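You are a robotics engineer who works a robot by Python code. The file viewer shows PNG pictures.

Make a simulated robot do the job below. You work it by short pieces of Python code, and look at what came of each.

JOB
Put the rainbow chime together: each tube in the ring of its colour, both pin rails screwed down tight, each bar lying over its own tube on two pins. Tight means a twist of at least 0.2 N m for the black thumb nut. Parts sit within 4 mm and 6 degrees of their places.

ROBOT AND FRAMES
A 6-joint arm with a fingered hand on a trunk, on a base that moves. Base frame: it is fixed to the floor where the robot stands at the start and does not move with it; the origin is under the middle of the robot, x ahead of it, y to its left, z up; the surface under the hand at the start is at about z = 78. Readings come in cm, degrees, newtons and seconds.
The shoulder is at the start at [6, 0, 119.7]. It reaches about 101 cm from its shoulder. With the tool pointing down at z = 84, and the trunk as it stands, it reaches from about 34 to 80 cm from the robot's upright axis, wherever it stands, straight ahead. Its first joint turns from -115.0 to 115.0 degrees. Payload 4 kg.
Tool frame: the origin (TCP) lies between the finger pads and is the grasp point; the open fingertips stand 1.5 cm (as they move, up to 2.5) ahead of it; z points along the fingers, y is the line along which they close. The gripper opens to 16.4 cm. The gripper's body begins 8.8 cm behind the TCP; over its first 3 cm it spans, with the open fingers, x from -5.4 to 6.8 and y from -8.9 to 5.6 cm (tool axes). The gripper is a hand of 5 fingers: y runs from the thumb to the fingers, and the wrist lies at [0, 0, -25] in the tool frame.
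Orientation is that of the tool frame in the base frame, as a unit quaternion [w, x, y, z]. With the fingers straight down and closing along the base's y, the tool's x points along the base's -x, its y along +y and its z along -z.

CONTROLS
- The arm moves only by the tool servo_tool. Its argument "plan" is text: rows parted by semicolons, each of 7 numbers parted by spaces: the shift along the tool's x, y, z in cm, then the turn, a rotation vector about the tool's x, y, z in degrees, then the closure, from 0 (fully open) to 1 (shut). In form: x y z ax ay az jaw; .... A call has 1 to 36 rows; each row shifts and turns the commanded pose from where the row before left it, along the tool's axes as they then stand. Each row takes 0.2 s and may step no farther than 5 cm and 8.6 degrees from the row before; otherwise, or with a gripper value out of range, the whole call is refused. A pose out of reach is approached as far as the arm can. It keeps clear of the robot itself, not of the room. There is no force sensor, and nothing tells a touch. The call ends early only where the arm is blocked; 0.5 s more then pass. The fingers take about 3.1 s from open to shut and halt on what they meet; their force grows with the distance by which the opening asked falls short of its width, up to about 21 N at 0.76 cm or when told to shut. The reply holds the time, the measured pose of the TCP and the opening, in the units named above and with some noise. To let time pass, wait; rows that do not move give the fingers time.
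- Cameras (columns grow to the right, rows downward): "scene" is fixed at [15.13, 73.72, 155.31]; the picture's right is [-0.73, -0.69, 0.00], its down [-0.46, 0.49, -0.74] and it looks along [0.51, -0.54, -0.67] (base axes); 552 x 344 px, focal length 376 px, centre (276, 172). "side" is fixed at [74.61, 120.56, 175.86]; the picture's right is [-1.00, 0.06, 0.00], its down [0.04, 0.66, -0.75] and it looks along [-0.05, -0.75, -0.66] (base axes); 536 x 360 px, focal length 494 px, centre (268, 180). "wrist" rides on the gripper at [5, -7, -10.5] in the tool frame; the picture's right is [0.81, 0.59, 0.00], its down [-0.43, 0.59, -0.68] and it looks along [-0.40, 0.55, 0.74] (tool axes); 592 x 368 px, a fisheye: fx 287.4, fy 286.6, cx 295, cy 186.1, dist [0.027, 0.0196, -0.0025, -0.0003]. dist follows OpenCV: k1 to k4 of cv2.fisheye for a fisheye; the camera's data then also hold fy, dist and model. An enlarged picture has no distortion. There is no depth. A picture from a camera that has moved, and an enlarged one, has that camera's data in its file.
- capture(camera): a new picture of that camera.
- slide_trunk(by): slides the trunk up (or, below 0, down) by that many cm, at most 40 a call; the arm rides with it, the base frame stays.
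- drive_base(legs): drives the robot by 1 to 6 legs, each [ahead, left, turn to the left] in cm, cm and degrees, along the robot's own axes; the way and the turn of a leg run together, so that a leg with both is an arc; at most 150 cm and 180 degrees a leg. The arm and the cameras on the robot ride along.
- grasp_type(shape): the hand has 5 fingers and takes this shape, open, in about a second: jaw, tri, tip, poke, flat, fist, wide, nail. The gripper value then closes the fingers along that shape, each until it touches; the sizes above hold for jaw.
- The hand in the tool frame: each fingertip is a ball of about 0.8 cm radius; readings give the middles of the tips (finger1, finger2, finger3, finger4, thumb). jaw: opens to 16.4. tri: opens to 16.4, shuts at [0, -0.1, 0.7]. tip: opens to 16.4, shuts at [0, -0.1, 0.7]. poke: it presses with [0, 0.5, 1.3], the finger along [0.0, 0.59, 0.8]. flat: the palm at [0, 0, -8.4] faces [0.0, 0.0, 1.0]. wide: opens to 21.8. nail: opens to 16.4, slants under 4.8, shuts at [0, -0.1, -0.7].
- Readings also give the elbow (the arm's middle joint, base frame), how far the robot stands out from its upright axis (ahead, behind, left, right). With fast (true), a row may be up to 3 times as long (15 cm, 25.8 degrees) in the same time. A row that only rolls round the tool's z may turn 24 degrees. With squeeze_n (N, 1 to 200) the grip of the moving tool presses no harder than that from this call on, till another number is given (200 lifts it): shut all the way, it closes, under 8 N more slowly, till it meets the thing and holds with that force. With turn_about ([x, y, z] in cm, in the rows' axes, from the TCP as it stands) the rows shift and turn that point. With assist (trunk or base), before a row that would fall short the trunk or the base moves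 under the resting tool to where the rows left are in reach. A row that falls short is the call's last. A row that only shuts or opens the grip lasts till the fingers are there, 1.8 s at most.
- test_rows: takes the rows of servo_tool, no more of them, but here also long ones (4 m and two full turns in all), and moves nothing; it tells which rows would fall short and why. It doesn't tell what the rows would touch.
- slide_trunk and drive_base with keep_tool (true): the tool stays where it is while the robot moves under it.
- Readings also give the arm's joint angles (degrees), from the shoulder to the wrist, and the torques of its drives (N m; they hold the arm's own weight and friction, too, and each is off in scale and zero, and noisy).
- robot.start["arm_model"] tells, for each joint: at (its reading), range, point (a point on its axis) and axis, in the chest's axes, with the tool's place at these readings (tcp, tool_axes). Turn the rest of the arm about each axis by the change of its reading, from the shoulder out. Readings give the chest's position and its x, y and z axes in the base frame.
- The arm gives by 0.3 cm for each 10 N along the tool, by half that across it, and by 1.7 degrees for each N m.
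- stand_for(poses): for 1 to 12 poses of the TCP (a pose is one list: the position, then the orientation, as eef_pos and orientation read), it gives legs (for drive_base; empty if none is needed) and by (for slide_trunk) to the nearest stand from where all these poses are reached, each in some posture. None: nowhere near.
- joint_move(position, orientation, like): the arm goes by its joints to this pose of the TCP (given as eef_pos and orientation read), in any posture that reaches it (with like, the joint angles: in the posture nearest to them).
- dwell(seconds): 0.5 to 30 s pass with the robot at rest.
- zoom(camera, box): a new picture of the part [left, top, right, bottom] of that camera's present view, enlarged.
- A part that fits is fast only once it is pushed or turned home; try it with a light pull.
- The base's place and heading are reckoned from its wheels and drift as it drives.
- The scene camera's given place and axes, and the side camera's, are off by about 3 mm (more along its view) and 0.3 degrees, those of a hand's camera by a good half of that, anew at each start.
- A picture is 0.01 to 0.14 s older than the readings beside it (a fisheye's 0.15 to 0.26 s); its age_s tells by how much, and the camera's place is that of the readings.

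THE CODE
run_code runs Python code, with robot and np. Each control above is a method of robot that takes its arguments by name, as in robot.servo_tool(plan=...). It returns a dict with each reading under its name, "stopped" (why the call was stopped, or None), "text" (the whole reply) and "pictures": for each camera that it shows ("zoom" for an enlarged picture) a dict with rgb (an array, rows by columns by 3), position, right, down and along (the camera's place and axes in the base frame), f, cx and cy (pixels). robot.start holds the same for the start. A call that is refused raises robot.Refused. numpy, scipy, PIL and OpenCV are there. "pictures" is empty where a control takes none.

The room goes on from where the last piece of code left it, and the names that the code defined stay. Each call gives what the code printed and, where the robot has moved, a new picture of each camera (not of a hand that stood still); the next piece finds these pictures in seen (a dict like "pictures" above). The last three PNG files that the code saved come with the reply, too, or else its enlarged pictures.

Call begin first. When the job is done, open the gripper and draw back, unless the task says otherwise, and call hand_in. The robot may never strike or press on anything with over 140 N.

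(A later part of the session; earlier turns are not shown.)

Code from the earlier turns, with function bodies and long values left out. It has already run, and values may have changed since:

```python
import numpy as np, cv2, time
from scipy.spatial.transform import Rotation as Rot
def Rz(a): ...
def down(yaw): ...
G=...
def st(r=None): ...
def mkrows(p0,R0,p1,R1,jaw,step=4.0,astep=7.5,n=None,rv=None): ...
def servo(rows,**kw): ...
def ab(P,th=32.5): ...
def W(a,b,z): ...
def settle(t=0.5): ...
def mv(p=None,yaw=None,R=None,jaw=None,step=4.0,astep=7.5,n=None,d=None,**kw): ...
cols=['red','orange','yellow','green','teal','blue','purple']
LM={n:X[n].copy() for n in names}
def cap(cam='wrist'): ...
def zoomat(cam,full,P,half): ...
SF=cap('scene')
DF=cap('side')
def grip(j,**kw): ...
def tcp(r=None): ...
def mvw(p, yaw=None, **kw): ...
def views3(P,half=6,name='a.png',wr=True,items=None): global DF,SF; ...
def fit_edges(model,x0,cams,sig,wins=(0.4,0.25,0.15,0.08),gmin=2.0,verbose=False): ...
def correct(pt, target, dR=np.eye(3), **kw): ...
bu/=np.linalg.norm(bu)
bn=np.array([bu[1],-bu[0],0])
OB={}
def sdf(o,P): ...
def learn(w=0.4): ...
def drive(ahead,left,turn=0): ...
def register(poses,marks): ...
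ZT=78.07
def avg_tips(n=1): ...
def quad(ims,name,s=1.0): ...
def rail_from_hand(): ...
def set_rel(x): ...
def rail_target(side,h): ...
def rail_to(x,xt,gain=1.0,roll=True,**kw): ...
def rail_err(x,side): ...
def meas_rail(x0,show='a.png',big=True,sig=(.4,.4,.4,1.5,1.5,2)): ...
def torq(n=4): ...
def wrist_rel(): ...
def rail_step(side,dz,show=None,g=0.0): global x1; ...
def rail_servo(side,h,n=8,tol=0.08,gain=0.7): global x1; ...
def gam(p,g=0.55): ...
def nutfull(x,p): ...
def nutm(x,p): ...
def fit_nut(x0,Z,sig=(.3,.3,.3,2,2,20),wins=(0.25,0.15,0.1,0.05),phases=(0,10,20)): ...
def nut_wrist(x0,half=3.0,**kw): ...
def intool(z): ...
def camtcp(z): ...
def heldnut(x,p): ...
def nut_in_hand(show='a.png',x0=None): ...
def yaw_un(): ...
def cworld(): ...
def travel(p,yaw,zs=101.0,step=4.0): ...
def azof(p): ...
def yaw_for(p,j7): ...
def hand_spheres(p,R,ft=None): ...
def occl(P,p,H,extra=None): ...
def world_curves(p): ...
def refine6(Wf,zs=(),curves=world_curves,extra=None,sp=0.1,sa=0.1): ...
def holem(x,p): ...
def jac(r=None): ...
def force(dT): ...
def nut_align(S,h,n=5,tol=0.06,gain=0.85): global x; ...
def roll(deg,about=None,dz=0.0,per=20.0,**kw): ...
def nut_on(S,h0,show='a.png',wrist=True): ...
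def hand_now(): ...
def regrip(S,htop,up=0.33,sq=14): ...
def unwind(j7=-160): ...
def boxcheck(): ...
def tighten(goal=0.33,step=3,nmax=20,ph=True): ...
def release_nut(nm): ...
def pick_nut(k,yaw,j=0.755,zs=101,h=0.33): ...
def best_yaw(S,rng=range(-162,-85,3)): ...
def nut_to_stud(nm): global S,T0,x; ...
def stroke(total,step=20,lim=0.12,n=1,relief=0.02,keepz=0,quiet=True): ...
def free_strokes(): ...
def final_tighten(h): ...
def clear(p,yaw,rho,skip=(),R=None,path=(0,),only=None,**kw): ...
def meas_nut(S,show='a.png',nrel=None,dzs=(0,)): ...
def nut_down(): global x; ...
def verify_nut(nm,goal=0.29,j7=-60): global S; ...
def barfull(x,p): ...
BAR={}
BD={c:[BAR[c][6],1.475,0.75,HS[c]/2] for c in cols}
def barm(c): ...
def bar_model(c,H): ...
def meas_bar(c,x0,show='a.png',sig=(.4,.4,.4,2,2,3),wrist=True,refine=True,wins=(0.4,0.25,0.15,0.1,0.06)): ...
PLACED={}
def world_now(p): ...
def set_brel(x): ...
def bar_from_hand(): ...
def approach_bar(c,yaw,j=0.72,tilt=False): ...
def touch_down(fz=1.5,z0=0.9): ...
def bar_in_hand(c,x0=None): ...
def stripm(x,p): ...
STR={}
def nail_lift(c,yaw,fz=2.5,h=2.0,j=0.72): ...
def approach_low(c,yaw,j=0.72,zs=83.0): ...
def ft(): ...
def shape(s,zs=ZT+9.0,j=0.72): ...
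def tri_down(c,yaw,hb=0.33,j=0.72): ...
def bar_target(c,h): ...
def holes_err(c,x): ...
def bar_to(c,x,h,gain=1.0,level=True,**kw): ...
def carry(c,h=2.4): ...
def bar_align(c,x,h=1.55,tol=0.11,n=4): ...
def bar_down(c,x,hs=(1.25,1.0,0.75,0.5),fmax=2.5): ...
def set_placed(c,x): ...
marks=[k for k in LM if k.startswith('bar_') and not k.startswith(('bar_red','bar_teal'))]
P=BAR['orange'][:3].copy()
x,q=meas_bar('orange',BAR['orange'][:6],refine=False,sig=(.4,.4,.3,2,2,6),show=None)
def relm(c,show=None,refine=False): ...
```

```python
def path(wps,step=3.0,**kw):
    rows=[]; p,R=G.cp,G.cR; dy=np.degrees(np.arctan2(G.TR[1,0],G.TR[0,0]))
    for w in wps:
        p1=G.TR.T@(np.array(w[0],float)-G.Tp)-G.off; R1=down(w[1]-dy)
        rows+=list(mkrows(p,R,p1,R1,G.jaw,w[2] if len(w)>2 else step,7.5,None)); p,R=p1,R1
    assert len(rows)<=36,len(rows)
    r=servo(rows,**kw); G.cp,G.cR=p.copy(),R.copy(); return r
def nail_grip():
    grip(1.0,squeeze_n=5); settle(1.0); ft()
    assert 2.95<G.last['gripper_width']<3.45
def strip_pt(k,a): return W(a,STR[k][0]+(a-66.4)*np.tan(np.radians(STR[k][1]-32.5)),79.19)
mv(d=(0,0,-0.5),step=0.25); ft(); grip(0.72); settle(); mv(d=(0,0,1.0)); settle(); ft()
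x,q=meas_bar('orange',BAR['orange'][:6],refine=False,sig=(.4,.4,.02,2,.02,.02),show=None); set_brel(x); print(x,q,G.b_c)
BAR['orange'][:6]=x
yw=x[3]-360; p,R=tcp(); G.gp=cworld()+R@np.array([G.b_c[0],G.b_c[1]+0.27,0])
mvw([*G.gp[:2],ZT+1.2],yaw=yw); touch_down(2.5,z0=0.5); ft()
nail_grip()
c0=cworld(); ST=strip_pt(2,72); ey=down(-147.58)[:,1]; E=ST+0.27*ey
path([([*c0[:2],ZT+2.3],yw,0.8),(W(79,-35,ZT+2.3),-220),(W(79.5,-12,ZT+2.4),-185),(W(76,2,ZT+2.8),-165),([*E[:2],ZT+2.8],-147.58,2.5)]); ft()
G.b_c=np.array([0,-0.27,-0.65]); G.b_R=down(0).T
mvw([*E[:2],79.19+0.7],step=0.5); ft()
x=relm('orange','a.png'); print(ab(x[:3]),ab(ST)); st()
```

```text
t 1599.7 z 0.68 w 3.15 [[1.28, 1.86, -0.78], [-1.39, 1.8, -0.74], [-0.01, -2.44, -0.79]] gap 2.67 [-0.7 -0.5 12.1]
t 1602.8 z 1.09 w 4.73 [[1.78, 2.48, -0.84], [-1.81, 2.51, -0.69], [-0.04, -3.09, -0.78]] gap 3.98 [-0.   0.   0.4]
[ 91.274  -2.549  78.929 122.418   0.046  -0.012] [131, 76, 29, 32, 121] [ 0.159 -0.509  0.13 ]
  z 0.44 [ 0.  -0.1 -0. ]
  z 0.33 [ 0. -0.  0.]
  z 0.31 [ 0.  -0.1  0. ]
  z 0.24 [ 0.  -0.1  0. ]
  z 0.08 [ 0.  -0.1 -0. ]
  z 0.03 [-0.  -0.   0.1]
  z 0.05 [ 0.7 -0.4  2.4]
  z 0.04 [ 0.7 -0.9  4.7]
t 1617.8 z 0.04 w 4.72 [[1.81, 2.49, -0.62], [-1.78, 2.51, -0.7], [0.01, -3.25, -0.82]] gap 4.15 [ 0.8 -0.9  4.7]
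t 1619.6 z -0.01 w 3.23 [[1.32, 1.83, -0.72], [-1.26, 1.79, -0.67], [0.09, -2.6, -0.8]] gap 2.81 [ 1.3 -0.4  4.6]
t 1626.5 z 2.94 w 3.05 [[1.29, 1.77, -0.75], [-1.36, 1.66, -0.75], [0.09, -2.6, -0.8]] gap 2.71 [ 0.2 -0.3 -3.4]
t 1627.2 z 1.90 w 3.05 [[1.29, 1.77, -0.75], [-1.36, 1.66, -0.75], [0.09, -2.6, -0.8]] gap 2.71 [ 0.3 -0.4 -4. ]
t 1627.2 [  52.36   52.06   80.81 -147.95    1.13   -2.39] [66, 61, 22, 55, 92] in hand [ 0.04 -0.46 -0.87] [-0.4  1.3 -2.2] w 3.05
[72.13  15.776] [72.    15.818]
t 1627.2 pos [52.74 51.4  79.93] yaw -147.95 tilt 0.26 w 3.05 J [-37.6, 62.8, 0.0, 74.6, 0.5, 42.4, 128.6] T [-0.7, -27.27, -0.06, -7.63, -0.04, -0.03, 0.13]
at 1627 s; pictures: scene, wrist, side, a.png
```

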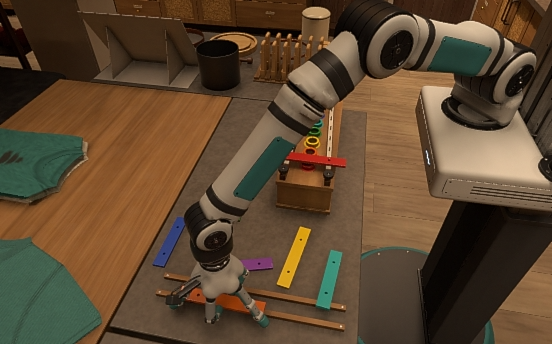

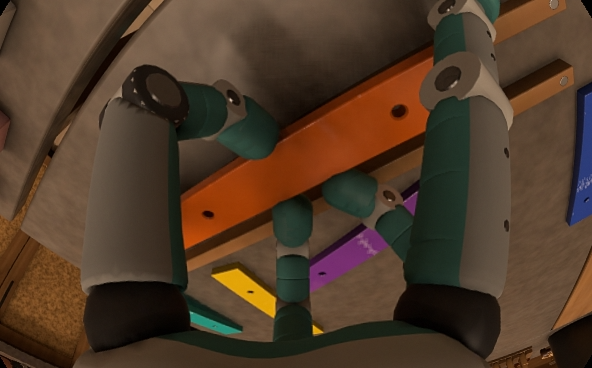

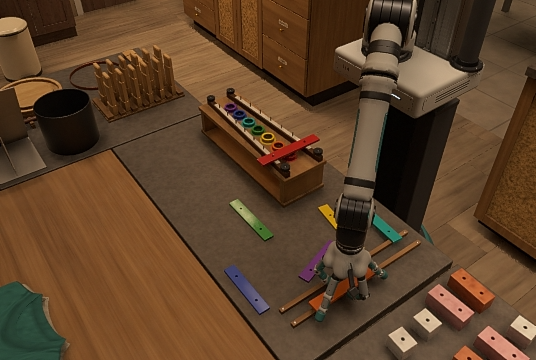

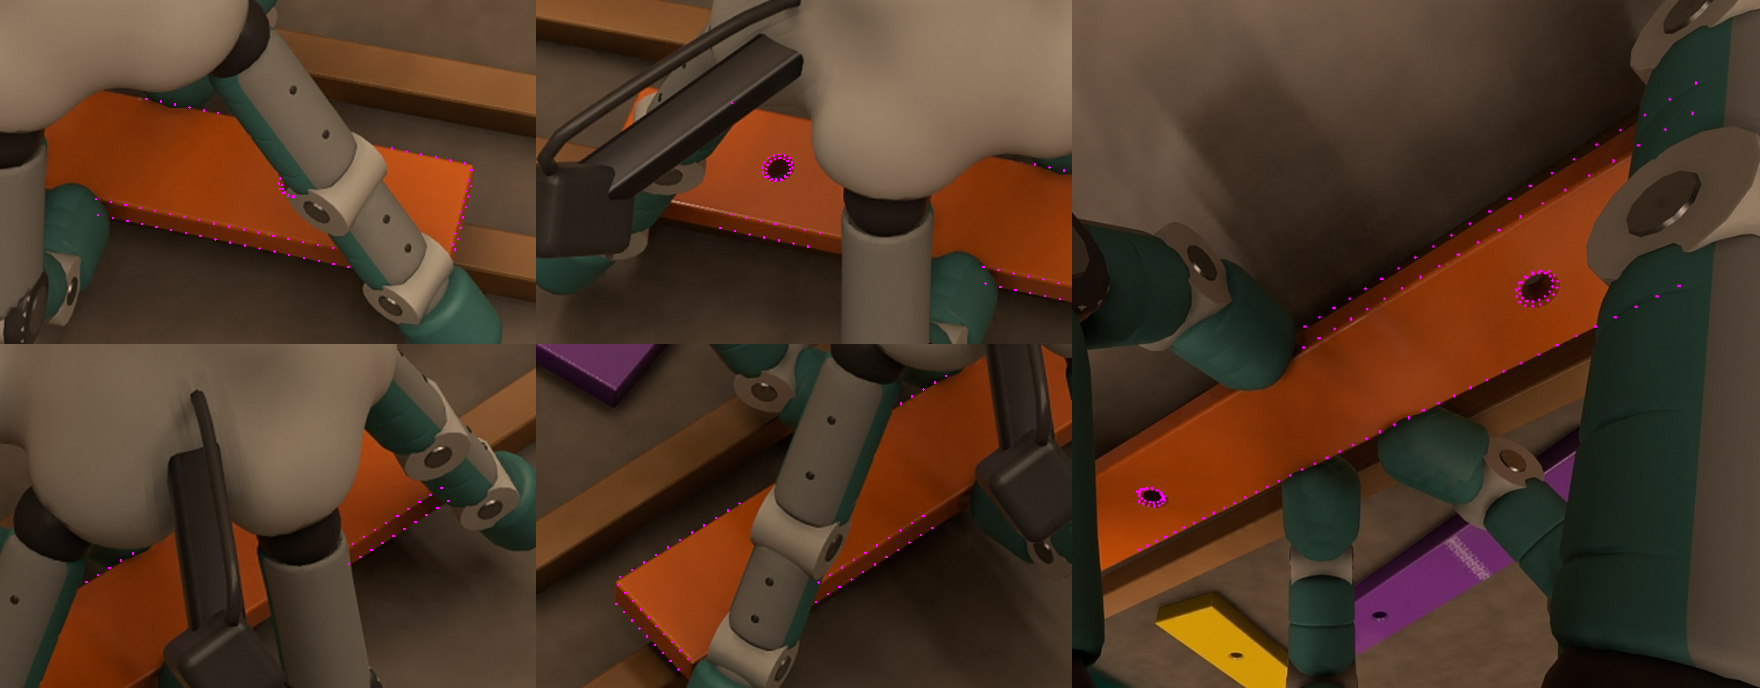

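```python
def lay_on_strip(c,x,ST):
    ex=Rz(32.42)[:,1]; e=(ST-x[:3])@ex
    mv(d=e*ex*(abs(e)>0.08)+[0,0,79.19+0.76+0.08-x[2]],step=0.4); ft(); x=relm(c)
    if x[2]>79.19+0.76+0.25: mv(d=(0,0,79.19+0.76+0.08-x[2])); ft(); x=relm(c)
    e=(ST-x[:3])@ex; assert abs(e)<0.3,e
    grip(0.72); ft(); mv(d=(0,0,3.0),step=1.0)
    x0=np.array([*x[:2],79.19+0.76,x[3],0,0]); x,q=meas_bar(c,x0,refine=False,sig=(.4,.4,.2,2,1,4)); print(x,q,ab(x[:3])-ab(ST))
    assert abs(x[5])<3 and abs(x[2]-79.95)<0.2
    return x
x=lay_on_strip('orange',x,ST)
shape('tri')
travel(ST+[0,0,12],-60,zs=90); travel(ST+[0,0,10],32.4,zs=88); st()
x0=np.array([*x[:2],79.95,x[3]+180,0,0]); x,q=meas_bar('orange',x0,refine=False,sig=(.4,.4,.2,2,1,4)); print(x,q,ab(x[:3])-ab(ST))
BAR['orange'][:6]=[*x[:2],79.96,x[3],0,0]
tri_down('orange',x[3],hb=0.25)
x,q=meas_bar('orange',BAR['orange'][:6],refine=False,sig=(.4,.4,.2,2,1,4)); print(x,q); set_brel(x); print(G.b_c)
```

```text
t 1628.0 z 1.23 w 3.1 [[1.33, 1.75, -0.83], [-1.28, 1.69, -0.86], [0.09, -2.6, -0.8]] gap 2.72 [-0.1 -0.1 -0.6]
t 1628.0 [  52.29   52.2    80.07 -148.06    0.32   -3.03] [62, 60, 22, 53, 113] in hand [ 0.02 -0.41 -0.83] [-0.4  0.5 -2.9] w 3.1
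t 1629.5 z 1.10 w 4.74 [[1.78, 2.53, -0.86], [-1.83, 2.53, -0.86], [-0.04, -3.08, -0.66]] gap 4.01 [ 0.1  0.  -2.4]
[  52.261   52.213   80.042 -147.964    0.253   -0.131] [90, 81, 41, 66, 26] [0.131 0.137]
tri 4.76 [[11.27, -3.65, -1.07], [1.85, 2.52, 0.6], [-1.78, 2.46, 0.55], [-11.12, -3.62, -0.86], [0.01, -3.14, 0.6]]
t 1645.0 pos [52.48 51.9  89.27] yaw 32.52 tilt 0.23 w 4.76 J [-38.1, 53.0, 0.0, 77.5, -0.1, 49.5, -51.0] T [-0.78, -24.79, -0.12, -7.84, -0.14, 0.18, 0.15] 
[52.294 52.195 79.975 32.374 -0.98   0.313] [105, 133, 148, 89, 61] [0.149 0.105]
seen-expected [-0.014 -0.071  0.019 -0.531 -0.003 -0.005] [(150, 304)]
t 1650.5 z 2.22 w 4.76 [[1.85, 2.52, 0.6], [-1.78, 2.46, 0.55], [0.01, -3.14, 0.6]] gap 4.03 [-0.1  0.1  0.1]
tips z over bar bottom [0.477 0.531 0.504] y [ 2.655  2.608 -2.998]
[52.266 52.199 80.014 31.887  0.002  0.084] [41, 114, 121, 28, 162]
[ 0.248 -0.127  0.187]
at 1650 s; pictures: scene, wrist, side, a.png
```

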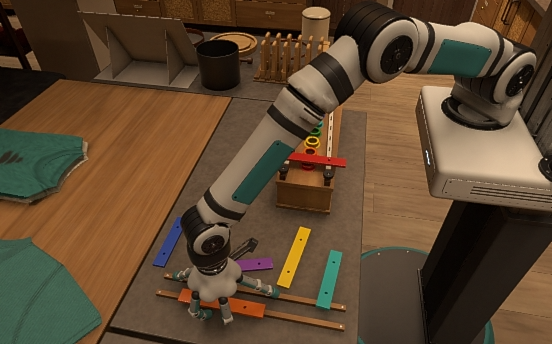

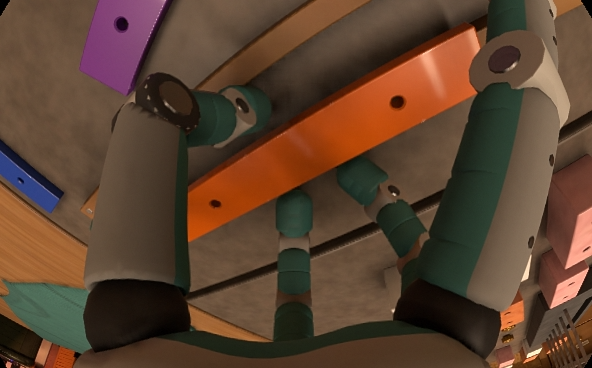

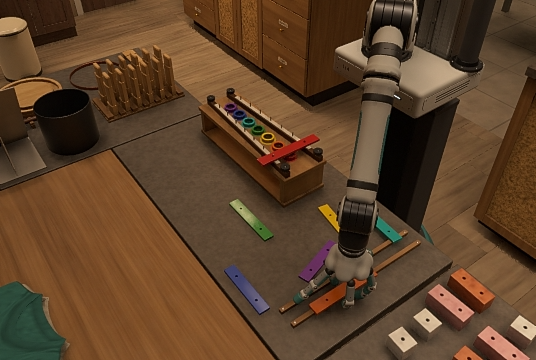

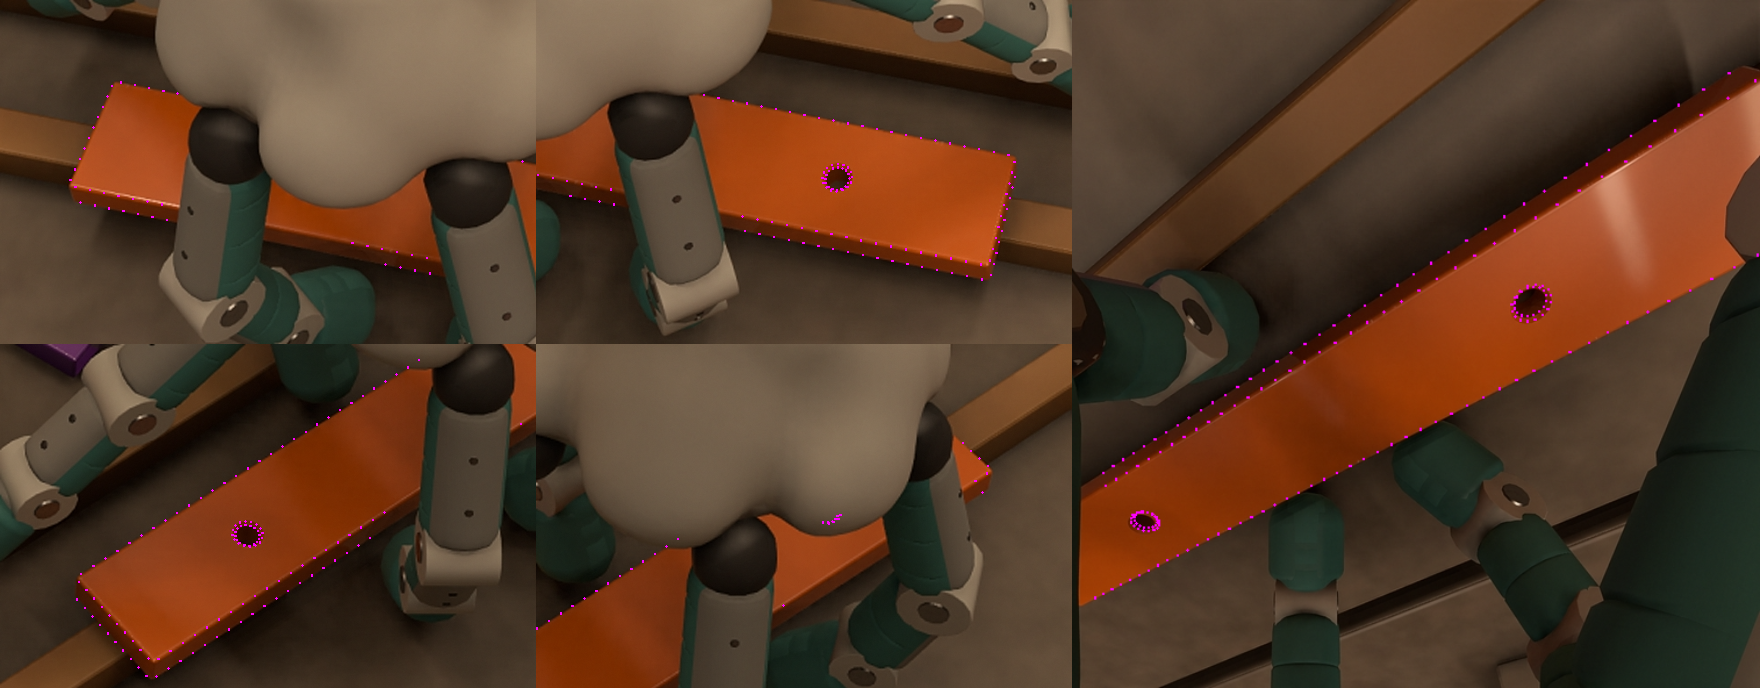

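```python
def tri_grip(c,j=0.83,sq=8,top=0.08):
    for i in range(2):
        p,R=tcp(); e=G.b_c-np.array([0,-0.27,top])
        if abs(e[0])<0.2 and abs(e[1])<0.12 and abs(e[2])<0.08: break
        mv(d=R@e); settle(); x,q=meas_bar(c,BAR[c][:6],refine=False,sig=(.4,.4,.2,2,1,4),show=None); set_brel(x); print('pre',G.b_c.round(2))
    G.T0=torq(1)
    grip(j,squeeze_n=sq); settle(1.0); ft()
    mv(d=(0,0,0.6),step=0.3); ft(); relm(c); settle(1.5); ft(); x=relm(c,'a.png')
    assert 2.85<G.last['gripper_width']<3.45 and -0.15<G.b_c[2]<0.3 and abs(x[5])<5
    return x
def carry(c,h=2.2):
    P,yw=bar_target(c,h); R=down(yw)
    travel(P-R@G.b_c+[0,0,1.5],yw,zs=96.5,step=2.8); settle(); learn(0.6); print('w',G.last['gripper_width'])
    mvw(P-R@G.b_c,step=0.7); settle(); learn(0.4)
x=tri_grip('orange')
carry('orange')
x=relm('orange','a.png',refine=True); print(holes_err('orange',x)); print(G.last['fingertips'])
```

```text
pre [ 0.11 -0.34 -0.08]
pre [-0.12 -0.21  0.22]
t 1655.4 z 2.14 w 3.34 [[1.26, 1.85, 0.57], [-1.3, 1.81, 0.5], [-0.04, -2.41, 0.62]] gap 2.64 [-0.2 -0.1 -0.2]
t 1656.3 z 2.72 w 3.34 [[1.26, 1.85, 0.57], [-1.3, 1.81, 0.5], [-0.04, -2.41, 0.62]] gap 2.64 [-0.3  0.3 -1.5]
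t 1656.3 [52.3  52.23 80.62 32.21 -0.13  1.46] [28, 110, 122, 24, 122] in hand [-0.13 -0.23  0.15] [-0.4 -0.2  1.6] w 3.34
t 1657.8 z 2.74 w 3.27 [[1.31, 1.8, 0.58], [-1.27, 1.82, 0.56], [-0.03, -2.32, 0.66]] gap 2.53 [-0.  -0.  -1.1]
t 1657.8 [52.3  52.24 80.63 32.31  1.3  -0.37] [39, 109, 120, 24, 120] in hand [-0.13 -0.22  0.15] [-0.3  1.2 -0.2] w 3.27
w 3.37
t 1665.9 [64.83  8.22 93.49 32.78 -0.39  0.43] [93, 89, 116, 56, 118] in hand [-0.12 -0.24  0.15] [ 0.2 -0.5  0.4] w 3.37
[[ 0.17 -0.22  2.23]
 [ 0.07 -0.24  2.16]]
[[8.83, -2.94, 0.44], [1.31, 1.8, 0.58], [-1.28, 1.79, 0.45], [-8.94, -2.91, 0.47], [-0.02, -2.37, 0.57]]
at 1666 s; pictures: scene, wrist, side, a.png
```

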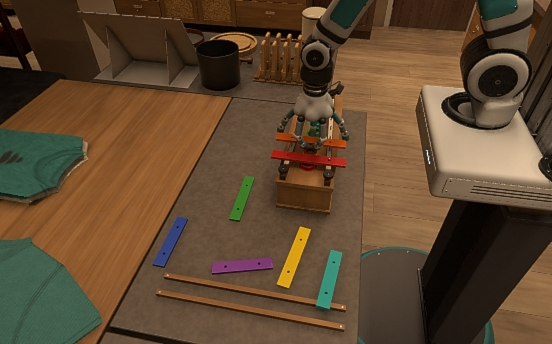

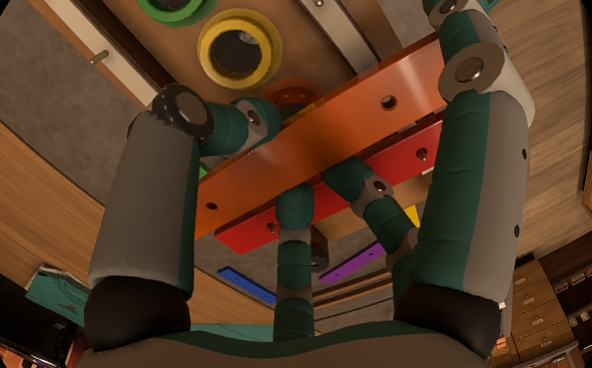

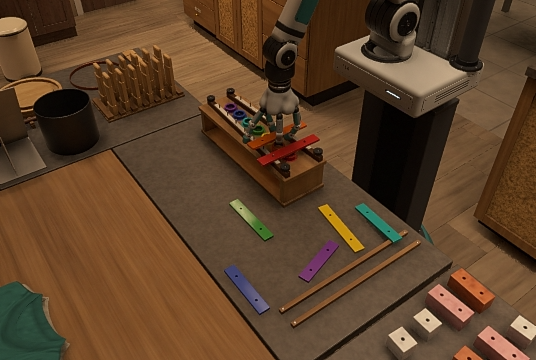

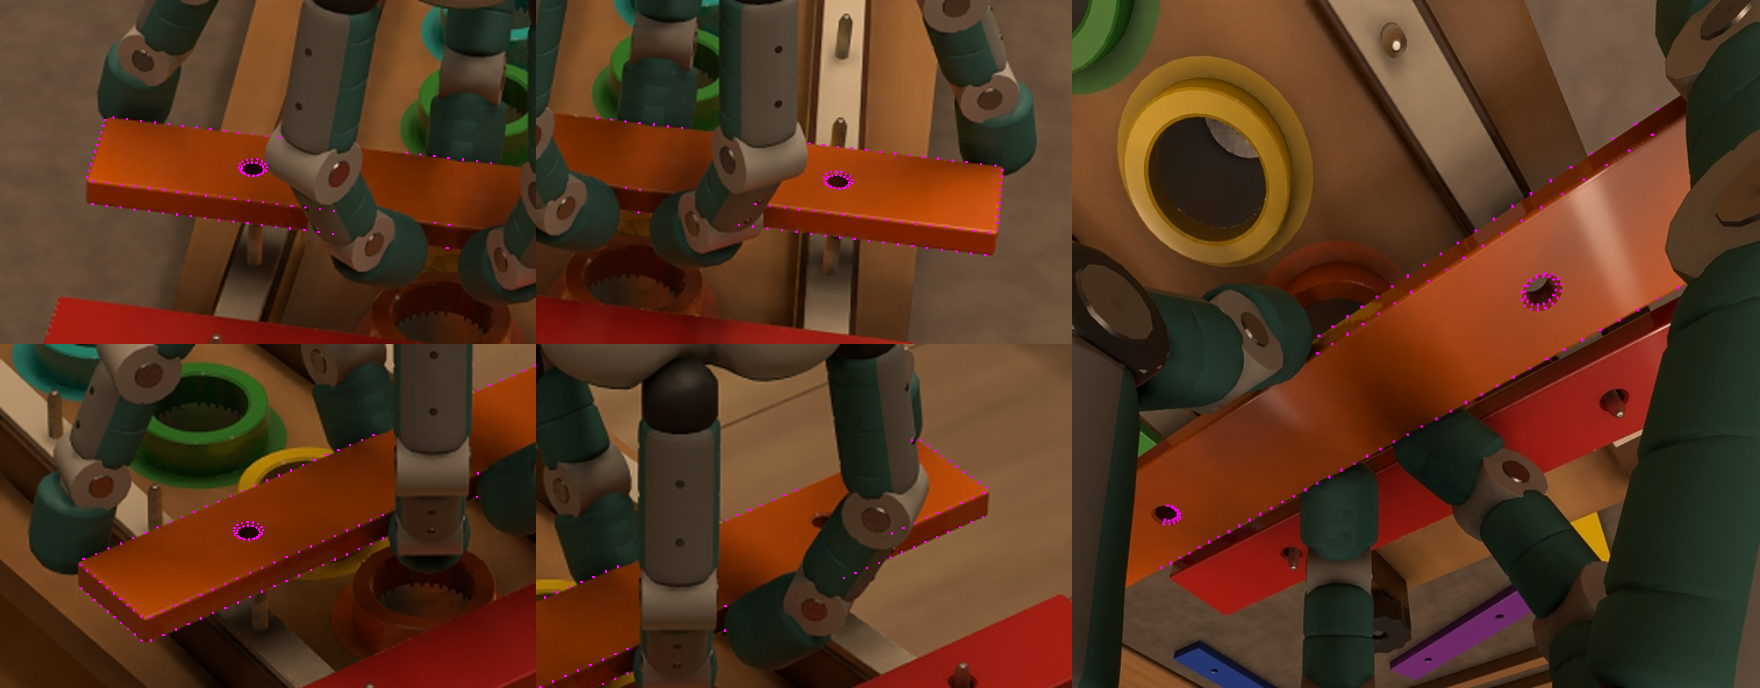

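```python
def bar_align(c,x,h=1.55,tol=0.13,n=4):
    for i in range(n):
        bar_to(c,x,h,gain=0.85 if i else 1.0,level=abs(x[4])>1.2 or abs(x[5])>2.5,step=0.5); settle(); x=relm(c,'a.png',refine=True); e=holes_err(c,x); print(e.tolist())
        if np.linalg.norm(e[:,:2],axis=1).max()<tol: break
    assert np.linalg.norm(e[:,:2],axis=1).max()<0.2
    return x
def bar_down(c,x,hs=(1.2,0.85,0.5,0.3),fmax=2.5):
    G.T0=torq(2)
    for h in hs:
        e=holes_err(c,x); m=e.mean(0); lat=-(m[0]*bn+m[1]*bu)*0.6 if np.hypot(*m[:2])>0.06 else np.zeros(3)
        if m[2]<h+0.06: continue
        mv(d=lat+[0,0,max(h-m[2],-0.4)]); T=torq(1); F=force(T-G.T0)
        x=relm(c,'b.png',refine=True); print('   F',F.round(1),'dT',(T-G.T0)[3:].round(2),holes_err(c,x).tolist())
        if F[2]>fmax or abs(x[4])>2.5 or abs(x[5])>6: print('STOP'); return x,False
    return x,holes_err(c,x)[:,2].max()<0.65
def bar_release(c):
    grip(0.765); ft(); mv(d=(0,0,3.0),step=1.0); settle()
    P,yw=bar_target(c,0); x,q=meas_bar(c,np.array([*P,yw,0,0]),refine=True,show='c.png'); e=holes_err(c,x); print(c,x,q,e.tolist())
    assert abs(e).max()<0.22
    set_placed(c,x)
x=bar_align('orange',x)
x,ok=bar_down('orange',x); print(ok)
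if ok: bar_release('orange')
```

```text
t 1667.1 [64.55  8.4  92.83 32.69 -0.41  0.24] [94, 92, 119, 51, 117] in hand [-0.13 -0.23  0.15] [ 0.1 -0.5  0.3] w 3.35
[[0.04, 0.07, 1.57], [-0.07, 0.07, 1.49]]
t 1669.2 [64.56  8.5  92.26 32.52  0.05 -2.17] [96, 92, 113, 56, 100] in hand [-0.16 -0.13  0.39] [-0.1 -0.1 -2.2] w 3.13
   F [ 0.1 -0.1 -0.5] dT [-0.06  0.02  0.01 -0.01] [[0.09, 0.11, 0.96], [-0.01, 0.13, 0.97]]
t 1670.3 [64.6   8.48 92.19 32.93  0.83 -1.11] [88, 92, 115, 55, 89] in hand [-0.15 -0.13  0.44] [ 0.4  0.7 -1.1] w 2.92
   F [ 0.1 -0.1 -0.1] dT [ 0.15  0.02 -0.01  0.  ] [[0.1, 0.11, 0.81], [0.0, 0.06, 0.97]]
t 1671.4 [64.69  8.33 91.52 32.61 -0.03  7.21] [88, 92, 110, 54, 85] in hand [-0.15 -0.24  0.72] [ 0.1 -0.   7.3] w 2.78
   F [-0.6  0.4  2.2] dT [ 0.62 -0.12 -0.1   0.03] [[0.11, 0.02, 0.23], [0.01, 0.03, 0.23]]
STOP
False
at 1671 s; pictures: scene, wrist, side, a.png, b.png
```

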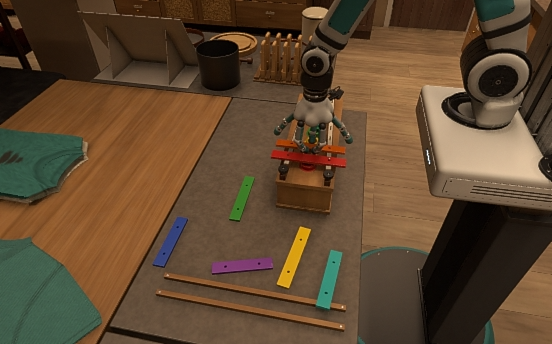

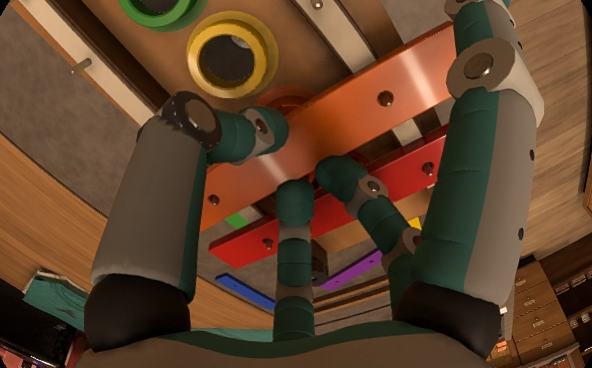

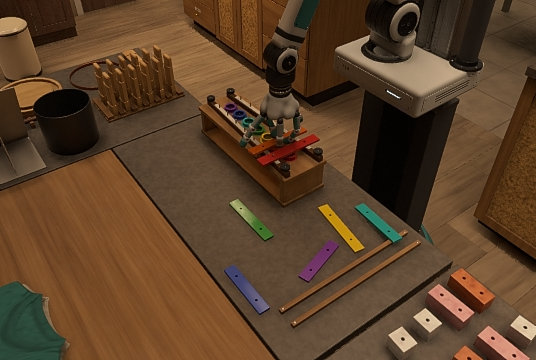

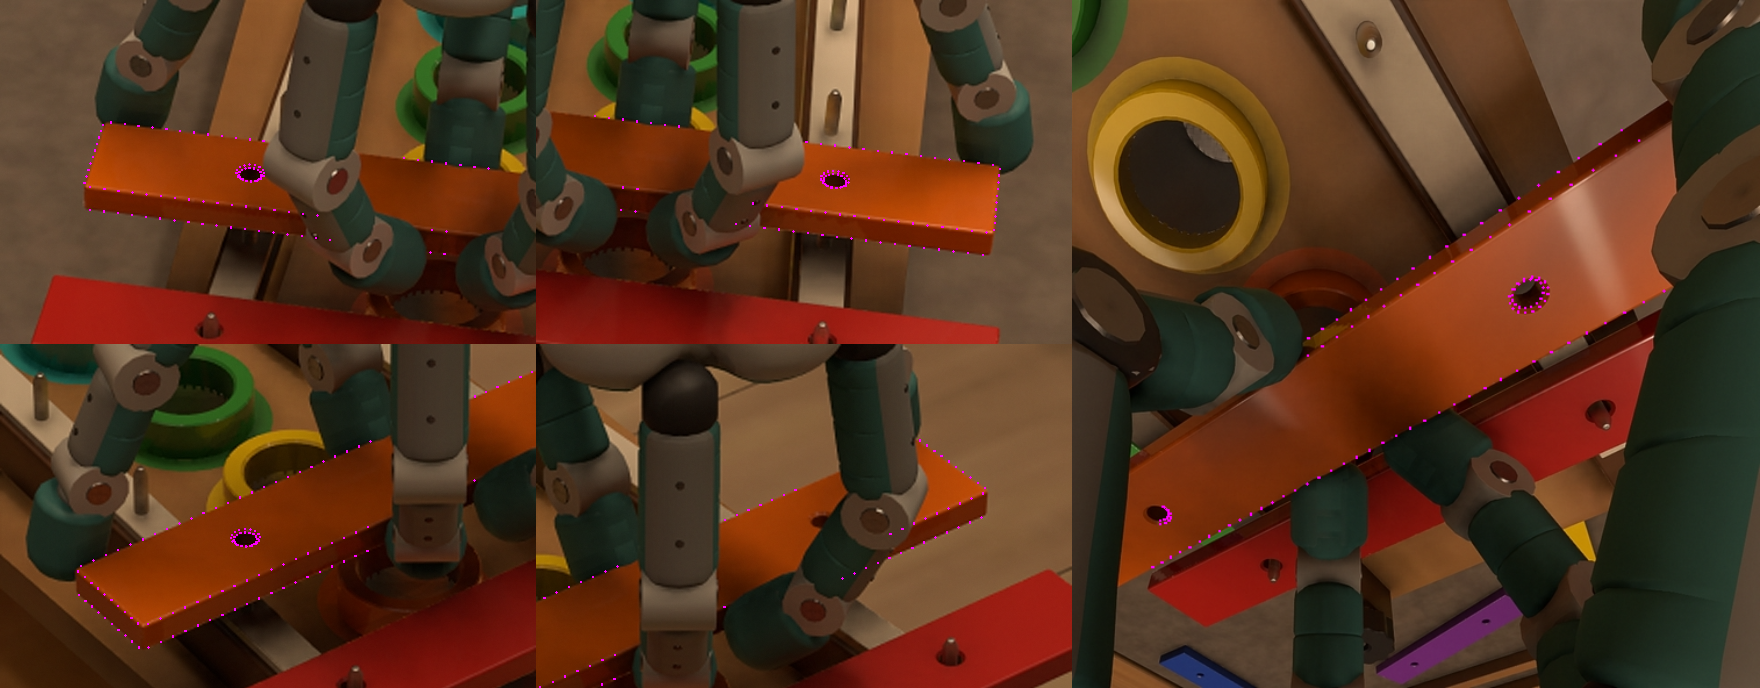

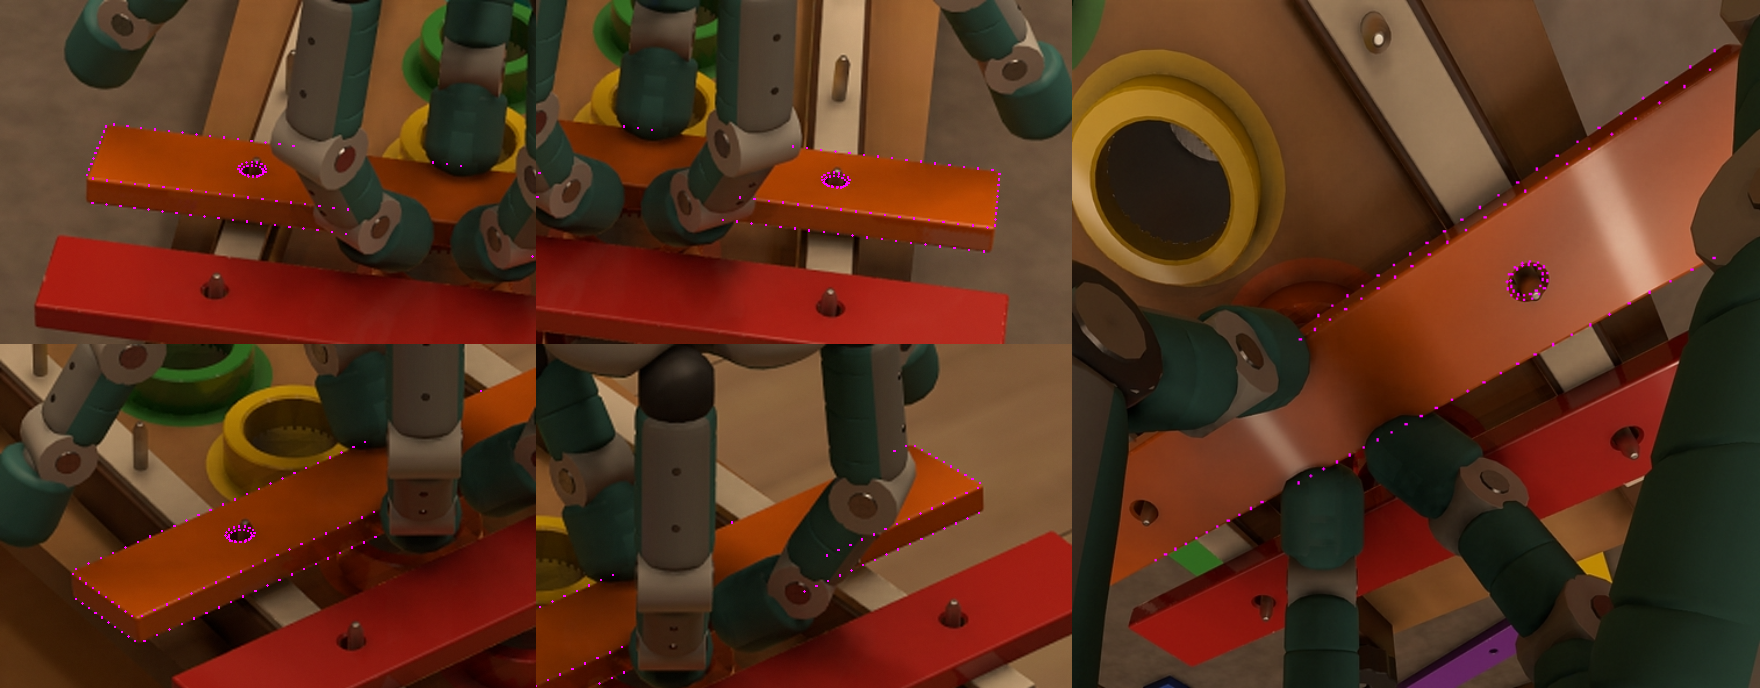

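```python
print(G.last['text'])
bar_release('orange')
```

```text
time: 1671.4
eef_pos: [64.33, 8.32, 92.2]
orientation: [0.0, -0.279, 0.96, -0.001]
gripper_width: 2.78
shape: tri
fingertips: [[10.09, -3.35, -0.14], [1.06, 1.61, 0.58], [-1.15, 1.69, 0.47], [-10.09, -3.35, -0.08], [0.0, -1.79, 0.49]]
joint angles: [5.5, 18.7, 0.0, 135.1, -0.1, 26.2, -94.4]
joint torques: [-0.42, -13.13, -0.13, -4.82, -0.23, 0.01, 0.11]
elbow: [45.5, -1.8, 151.76]
trunk travel left (down, up): [-72.5, 26.5]
robot x, y, heading: [27.21, -12.26, 33.5]
stands out: [53.6, 34.6, 31.3, 31.3]
chest position: [27.17, -11.97, 119.66]
chest axes: [[0.8356, 0.5494, -0.0009], [-0.5494, 0.8356, -0.0008], [0.0003, 0.0012, 1.0]]
t 1672.3 z 14.12 w 3.9 [[1.6, 2.22, 0.59], [-1.63, 2.2, 0.73], [-0.04, -2.8, 0.72]] gap 3.41 [ 0.2 -0.4  1.2]
orange [64.636  8.424 91.346 32.647  0.008 -0.313] [125, 123, 141, 102, 120] [[0.11, 0.03, 0.05], [0.01, 0.04, 0.05]]
at 1674 s; pictures: scene, wrist, side, c.png
```

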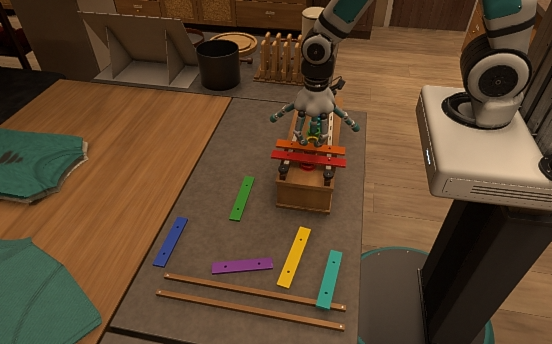

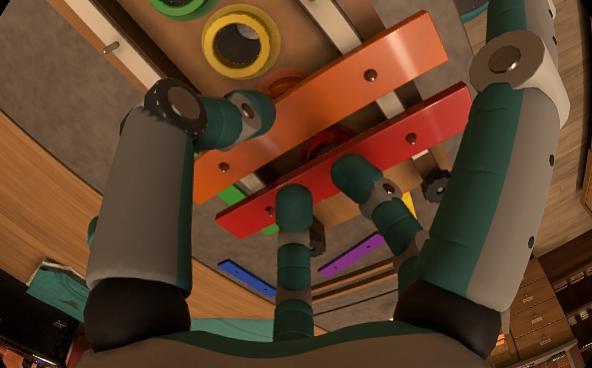

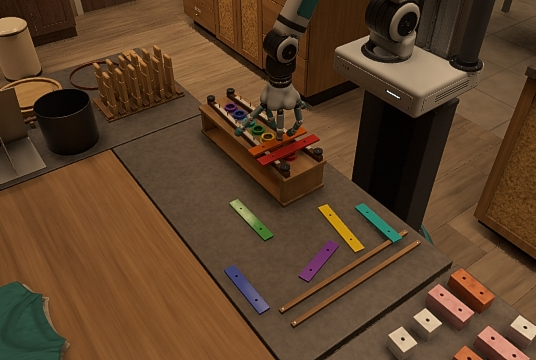

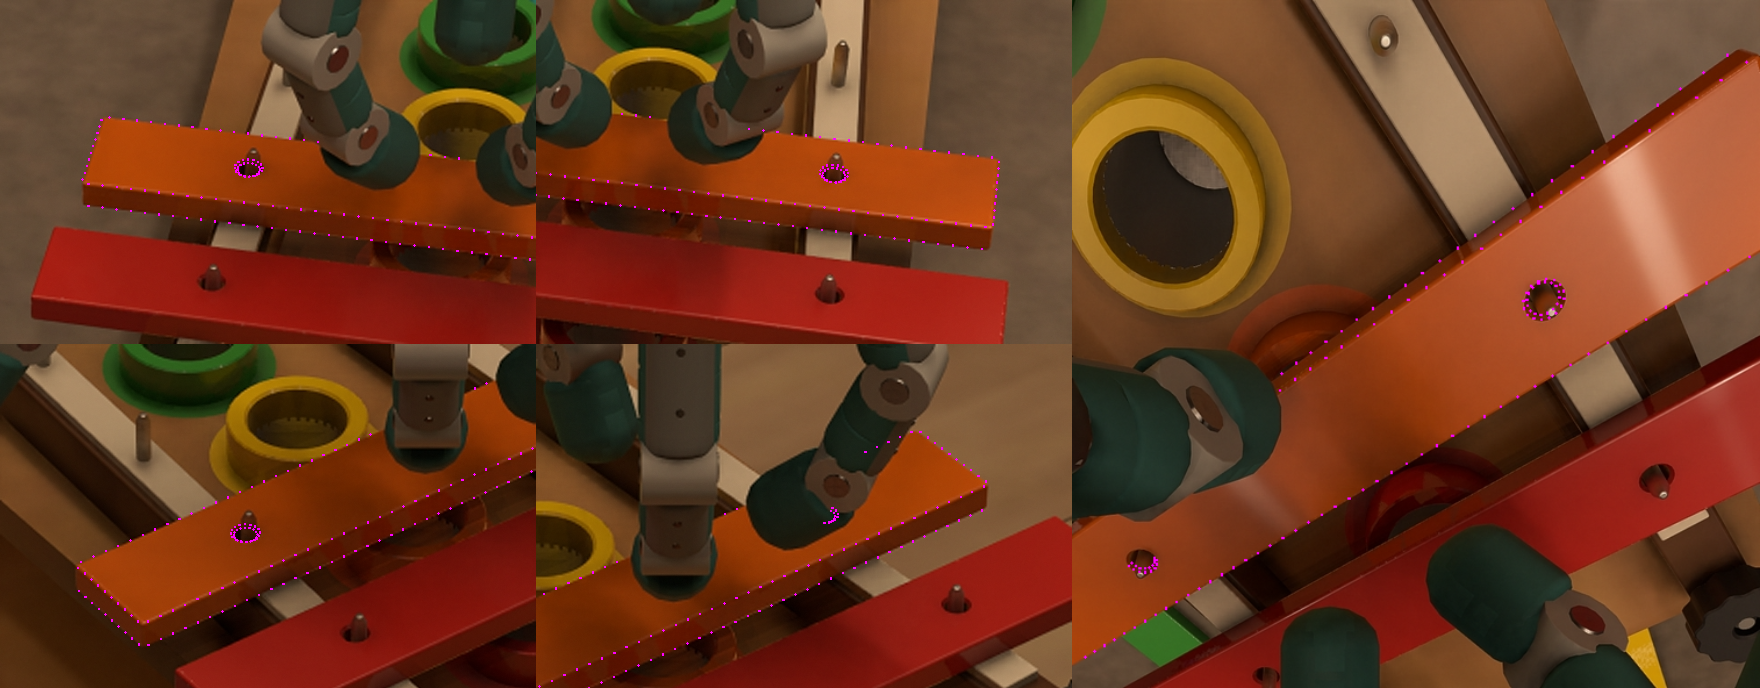

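```python
for k,kk in ((1,'strip1'),(2,'strip2')): OB[kk]=('box',W(66.4,STR[k][0],78.63),STR[k][1],[20.95,0.58,0.56])
x=BAR['teal']; print(x)
for c in ('yellow','green','blue','purple'): OB['bar_'+c]=('box',np.array([BAR[c][0],BAR[c][1],78.45]),BAR[c][3],[BD[c][0],1.48,0.38])
def nclear(p,yaw,skip=(),R=None,rho=3.1,top=3):
    R=down(yaw) if R is None else R; out=[]
    for f,A in zip(('f1','f2','f3','f4','th'),(-17.8,54,126,197.8,270)):
        e=np.array([np.cos(np.radians(A)),np.sin(np.radians(A)),0])
        ch=[(11.85,-1.1),(8.7,-5.7),(4.4,-9.5)] if f in('f1','f4') else [(rho,-0.8),(rho+1.8,-1.0),(rho+3.6,-3.2),(4.4,-9.5)]
        pts=np.array([e*(a[0]*(1-t)+b[0]*t)+[0,0,a[1]*(1-t)+b[1]*t] for a,b in zip(ch[:-1],ch[1:]) for t in np.linspace(0,1,10)])
        for k,o in OB.items():
            if k not in skip: out.append((round(float(sdf(o,p+pts@R.T).min()-0.95),2),f,k))
    for k,o in OB.items():
        if k not in skip: out.append((round(float(sdf(o,p+np.array([[5,-7,-10.5],[6,-8.5,-11]])@R.T).min()-2.2),2),'cam',k))
    return sorted(out)[:top]
def npose(c,yaw,dx=0):
    return np.array([*(BAR[c][:3]+0.25*down(yaw)[:,1]+dx*down(yaw)[:,0])[:2],ZT])
for c,yaw,dx in (('yellow',113.7,0),('yellow',113.7,1.0),('yellow',100.7,1.0),('yellow',100.7,0),('green',122.7,0),('green',-57.3,0),('blue',122.2,0),('blue',-57.8,0),('purple',49.8,0),('purple',-130.2,0)):
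    print(c,yaw,dx,nclear(npose(c,yaw,dx),yaw,skip=('bar_'+c,)),'J7 %.0f'%(azof(BAR[c][:3])-90-yaw))
travel(W(72,-12,101),33)
Z=[zoomat('scene',SF,W(95,1,79),9),zoomat('side',DF,W(95,1,79),9),zoomat('scene',SF,W(95,20,79),9),zoomat('side',DF,W(95,-50,79),12)]
quad([z['rgb'] for z in Z],'a.png',1.2)
```

```text
[ 39.255  30.63   79.496 115.862  -4.718   0.469   8.135   1.476   0.735   4.504]
yellow 113.7 0 [(-0.57, 'f4', 'strip1'), (1.52, 'f2', 'bar_teal'), (1.67, 'th', 'bar_purple')] J7 -137
yellow 113.7 1.0 [(0.42, 'f4', 'strip1'), (1.22, 'f1', 'box'), (1.52, 'f2', 'bar_teal')] J7 -137
yellow 100.7 1.0 [(0.74, 'f2', 'bar_teal'), (1.25, 'f1', 'box'), (1.76, 'f4', 'strip1')] J7 -124
yellow 100.7 0 [(0.84, 'f4', 'strip1'), (0.94, 'f2', 'bar_teal'), (2.17, 'f1', 'box')] J7 -124
green 122.7 0 [(3.43, 'f2', 'box'), (3.88, 'f3', 'box'), (4.08, 'f2', 'bar_red')] J7 -172
green -57.3 0 [(2.24, 'cam', 'box'), (2.68, 'th', 'box'), (3.23, 'cam', 'railF')] J7 8
blue 122.2 0 [(4.85, 'f3', 'strip1'), (5.15, 'f4', 'strip1'), (5.78, 'f4', 'strip2')] J7 -159
blue -57.8 0 [(-0.3, 'f1', 'strip1'), (1.55, 'f1', 'strip2'), (6.86, 'th', 'bar_purple')] J7 21
purple 49.8 0 [(-0.39, 'f3', 'strip1'), (-0.11, 'f1', 'bar_yellow'), (1.26, 'f2', 'strip1')] J7 -76
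purple -130.2 0 [(-0.97, 'f1', 'strip1'), (-0.61, 'f4', 'bar_yellow'), (-0.04, 'th', 'strip1')] J7 104
at 1677 s; pictures: scene, wrist, side, a.png
```

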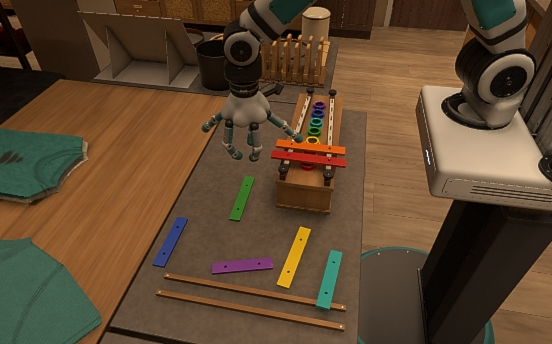

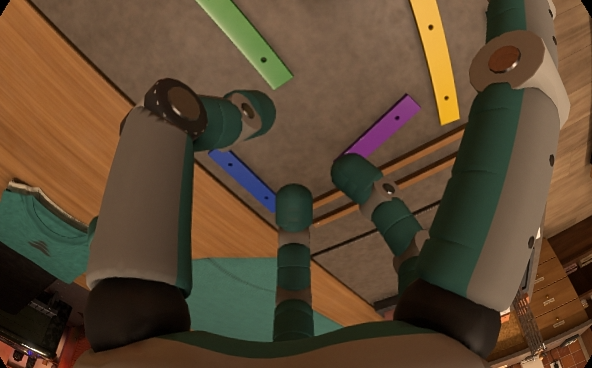

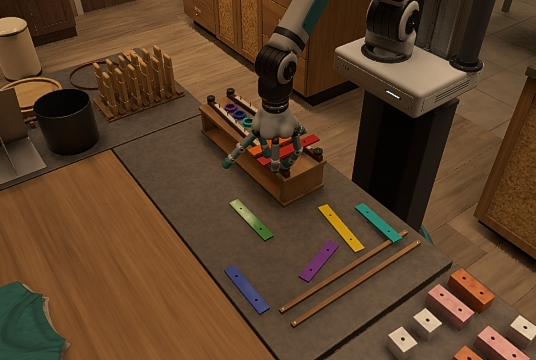

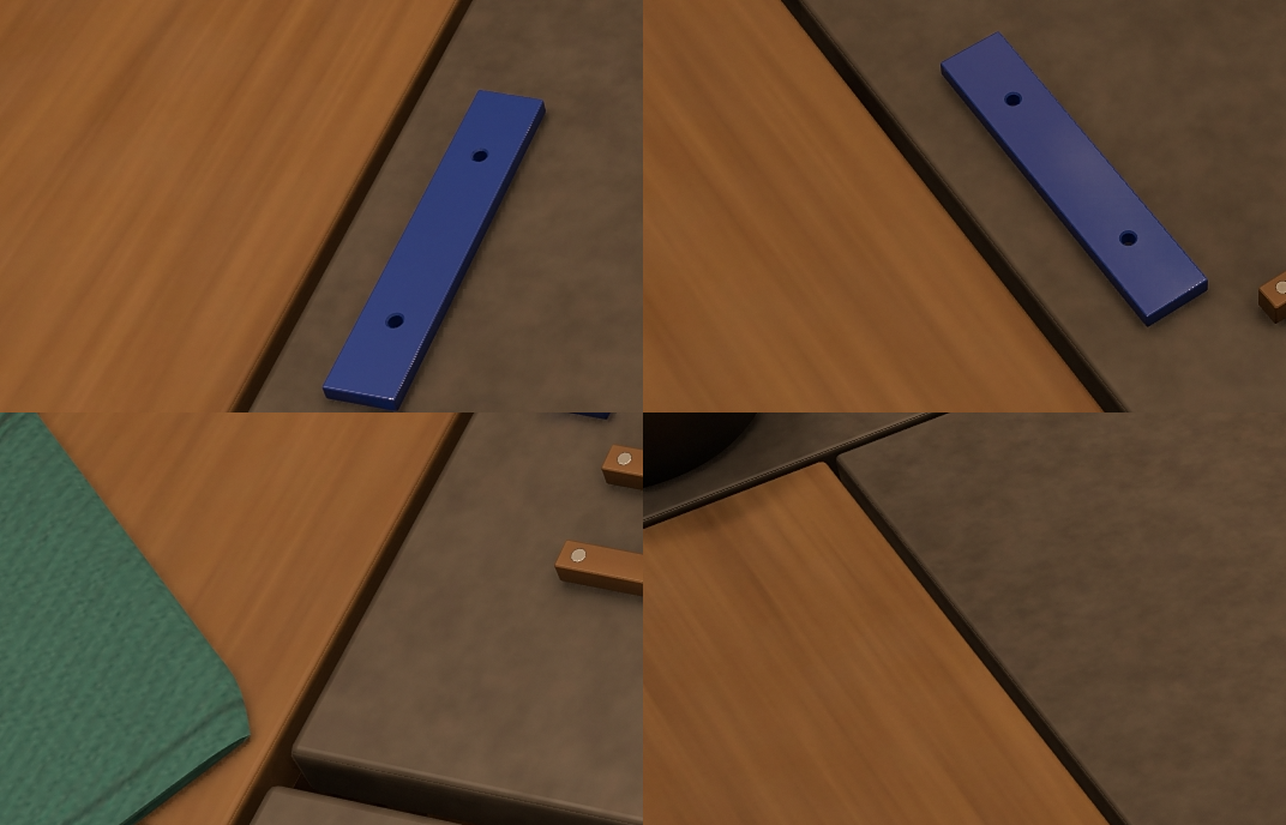

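```python
def approach_low(c,yaw,j=0.72,zs=83.0,dx=0.0):
    x=BAR[c][:6].copy(); R0=down(yaw); ey=R0[:,1]; o=0.27*ey+dx*R0[:,0]; P=x[:3]+o
    if abs(G.jaw-j)>0.01: grip(j)
    travel(P+[0,0,3.2],yaw,zs=zs); settle(); learn(0.6)
    Wf=cap(); zw=zoomat('wrist',Wf,x[:3]+2*R0[:,0],6); p,R=camtcp(Wf)
    xx,q=fit_edges(bar_model(c,hand_spheres(p,R)),x,[zw],(.3,.3,.02,.3,.02,.02),(0.3,0.2,0.1,0.06)); print('seen-expected',xx-x,q)
    assert np.linalg.norm(xx[:2]-x[:2])<0.45
    G.gp=0.8*xx[:3]+0.2*x[:3]+o
def flat_meas(c,x0,show='a.png'):
    x0=np.array([x0[0],x0[1],78.83,x0[3],0,0]); x,q=meas_bar(c,x0,refine=False,sig=(.4,.4,.01,2,.01,.01),show=show); print(c,x,q,ab(x[:3]))
    BAR[c][:6]=[x[0],x[1],78.83,x[3],0,0]; OB['bar_'+c]=('box',np.array([x[0],x[1],78.45]),x[3],[BD[c][0],1.48,0.38]); return x
def slide_bar(c,yaw,dyaw,dpos):
    x=BAR[c][:6].copy()
    mvw([*G.gp[:2],ZT+1.4],step=0.8); T0=torq(2); mvw([*G.gp[:2],ZT+0.55],step=0.4); G.T0=T0; settle(); ft()
    mv(d=(0,0,0.18-(tcp()[0][2]-ZT))); settle(); ft(); F=force(np.array(G.last['joint torques'])-T0); assert F[2]<3
    grip(0.83,squeeze_n=4); settle(0.5); ft()
    correct(x[:3],x[:3]+dpos,Rz(dyaw),n=4); ft(); grip(0.72); mv(d=(0,0,3.0),step=1.0); settle()
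    return flat_meas(c,[*(x[:3]+dpos),x[3]+dyaw])
shape('nail')
approach_low('yellow',113.7,zs=101,dx=1.0)
x=slide_bar('yellow',113.7,-12,W(0.3,-0.5,0))
print(nclear(npose('yellow',x[3]),x[3],skip=('bar_yellow',)))
```

```text
nail 4.74 [[11.21, -3.69, -1.09], [1.8, 2.51, -0.72], [-1.86, 2.48, -0.79], [-11.22, -3.59, -1.0], [0.02, -3.15, -0.64]]
seen-expected [-0.02  -0.043  0.044 -0.016  0.002  0.003] [(129, 304)]
t 1692.7 z 0.49 w 4.75 [[1.8, 2.51, -0.72], [-1.86, 2.48, -0.79], [0.02, -3.15, -0.64]] gap 4.04 [ 0.   0.  -0.1]
t 1693.7 z 0.26 w 4.75 [[1.8, 2.51, -0.72], [-1.86, 2.48, -0.79], [0.02, -3.15, -0.64]] gap 4.04 [ 0.1  0.1 -0.2]
t 1695.5 z 0.33 w 3.32 [[1.27, 1.99, -0.78], [-1.4, 2.01, -0.82], [0.06, -2.28, -0.72]] gap 2.68 [ 1.4 -0.4  3.7]
t 1696.6 z 0.39 w 3.27 [[1.33, 1.8, -0.82], [-1.36, 2.13, -0.74], [-0.02, -2.34, -0.78]] gap 2.70 [-0.6  0.9  5.6]
yellow [ 49.793  31.168  78.838 107.629   0.005   0.   ] [117, 15, 57, 17, 41] [58.741 -0.467]
[(0.31, 'f4', 'strip1'), (1.39, 'f2', 'bar_teal'), (1.82, 'f1', 'box')]
at 1700 s; pictures: scene, wrist, side, a.png
```

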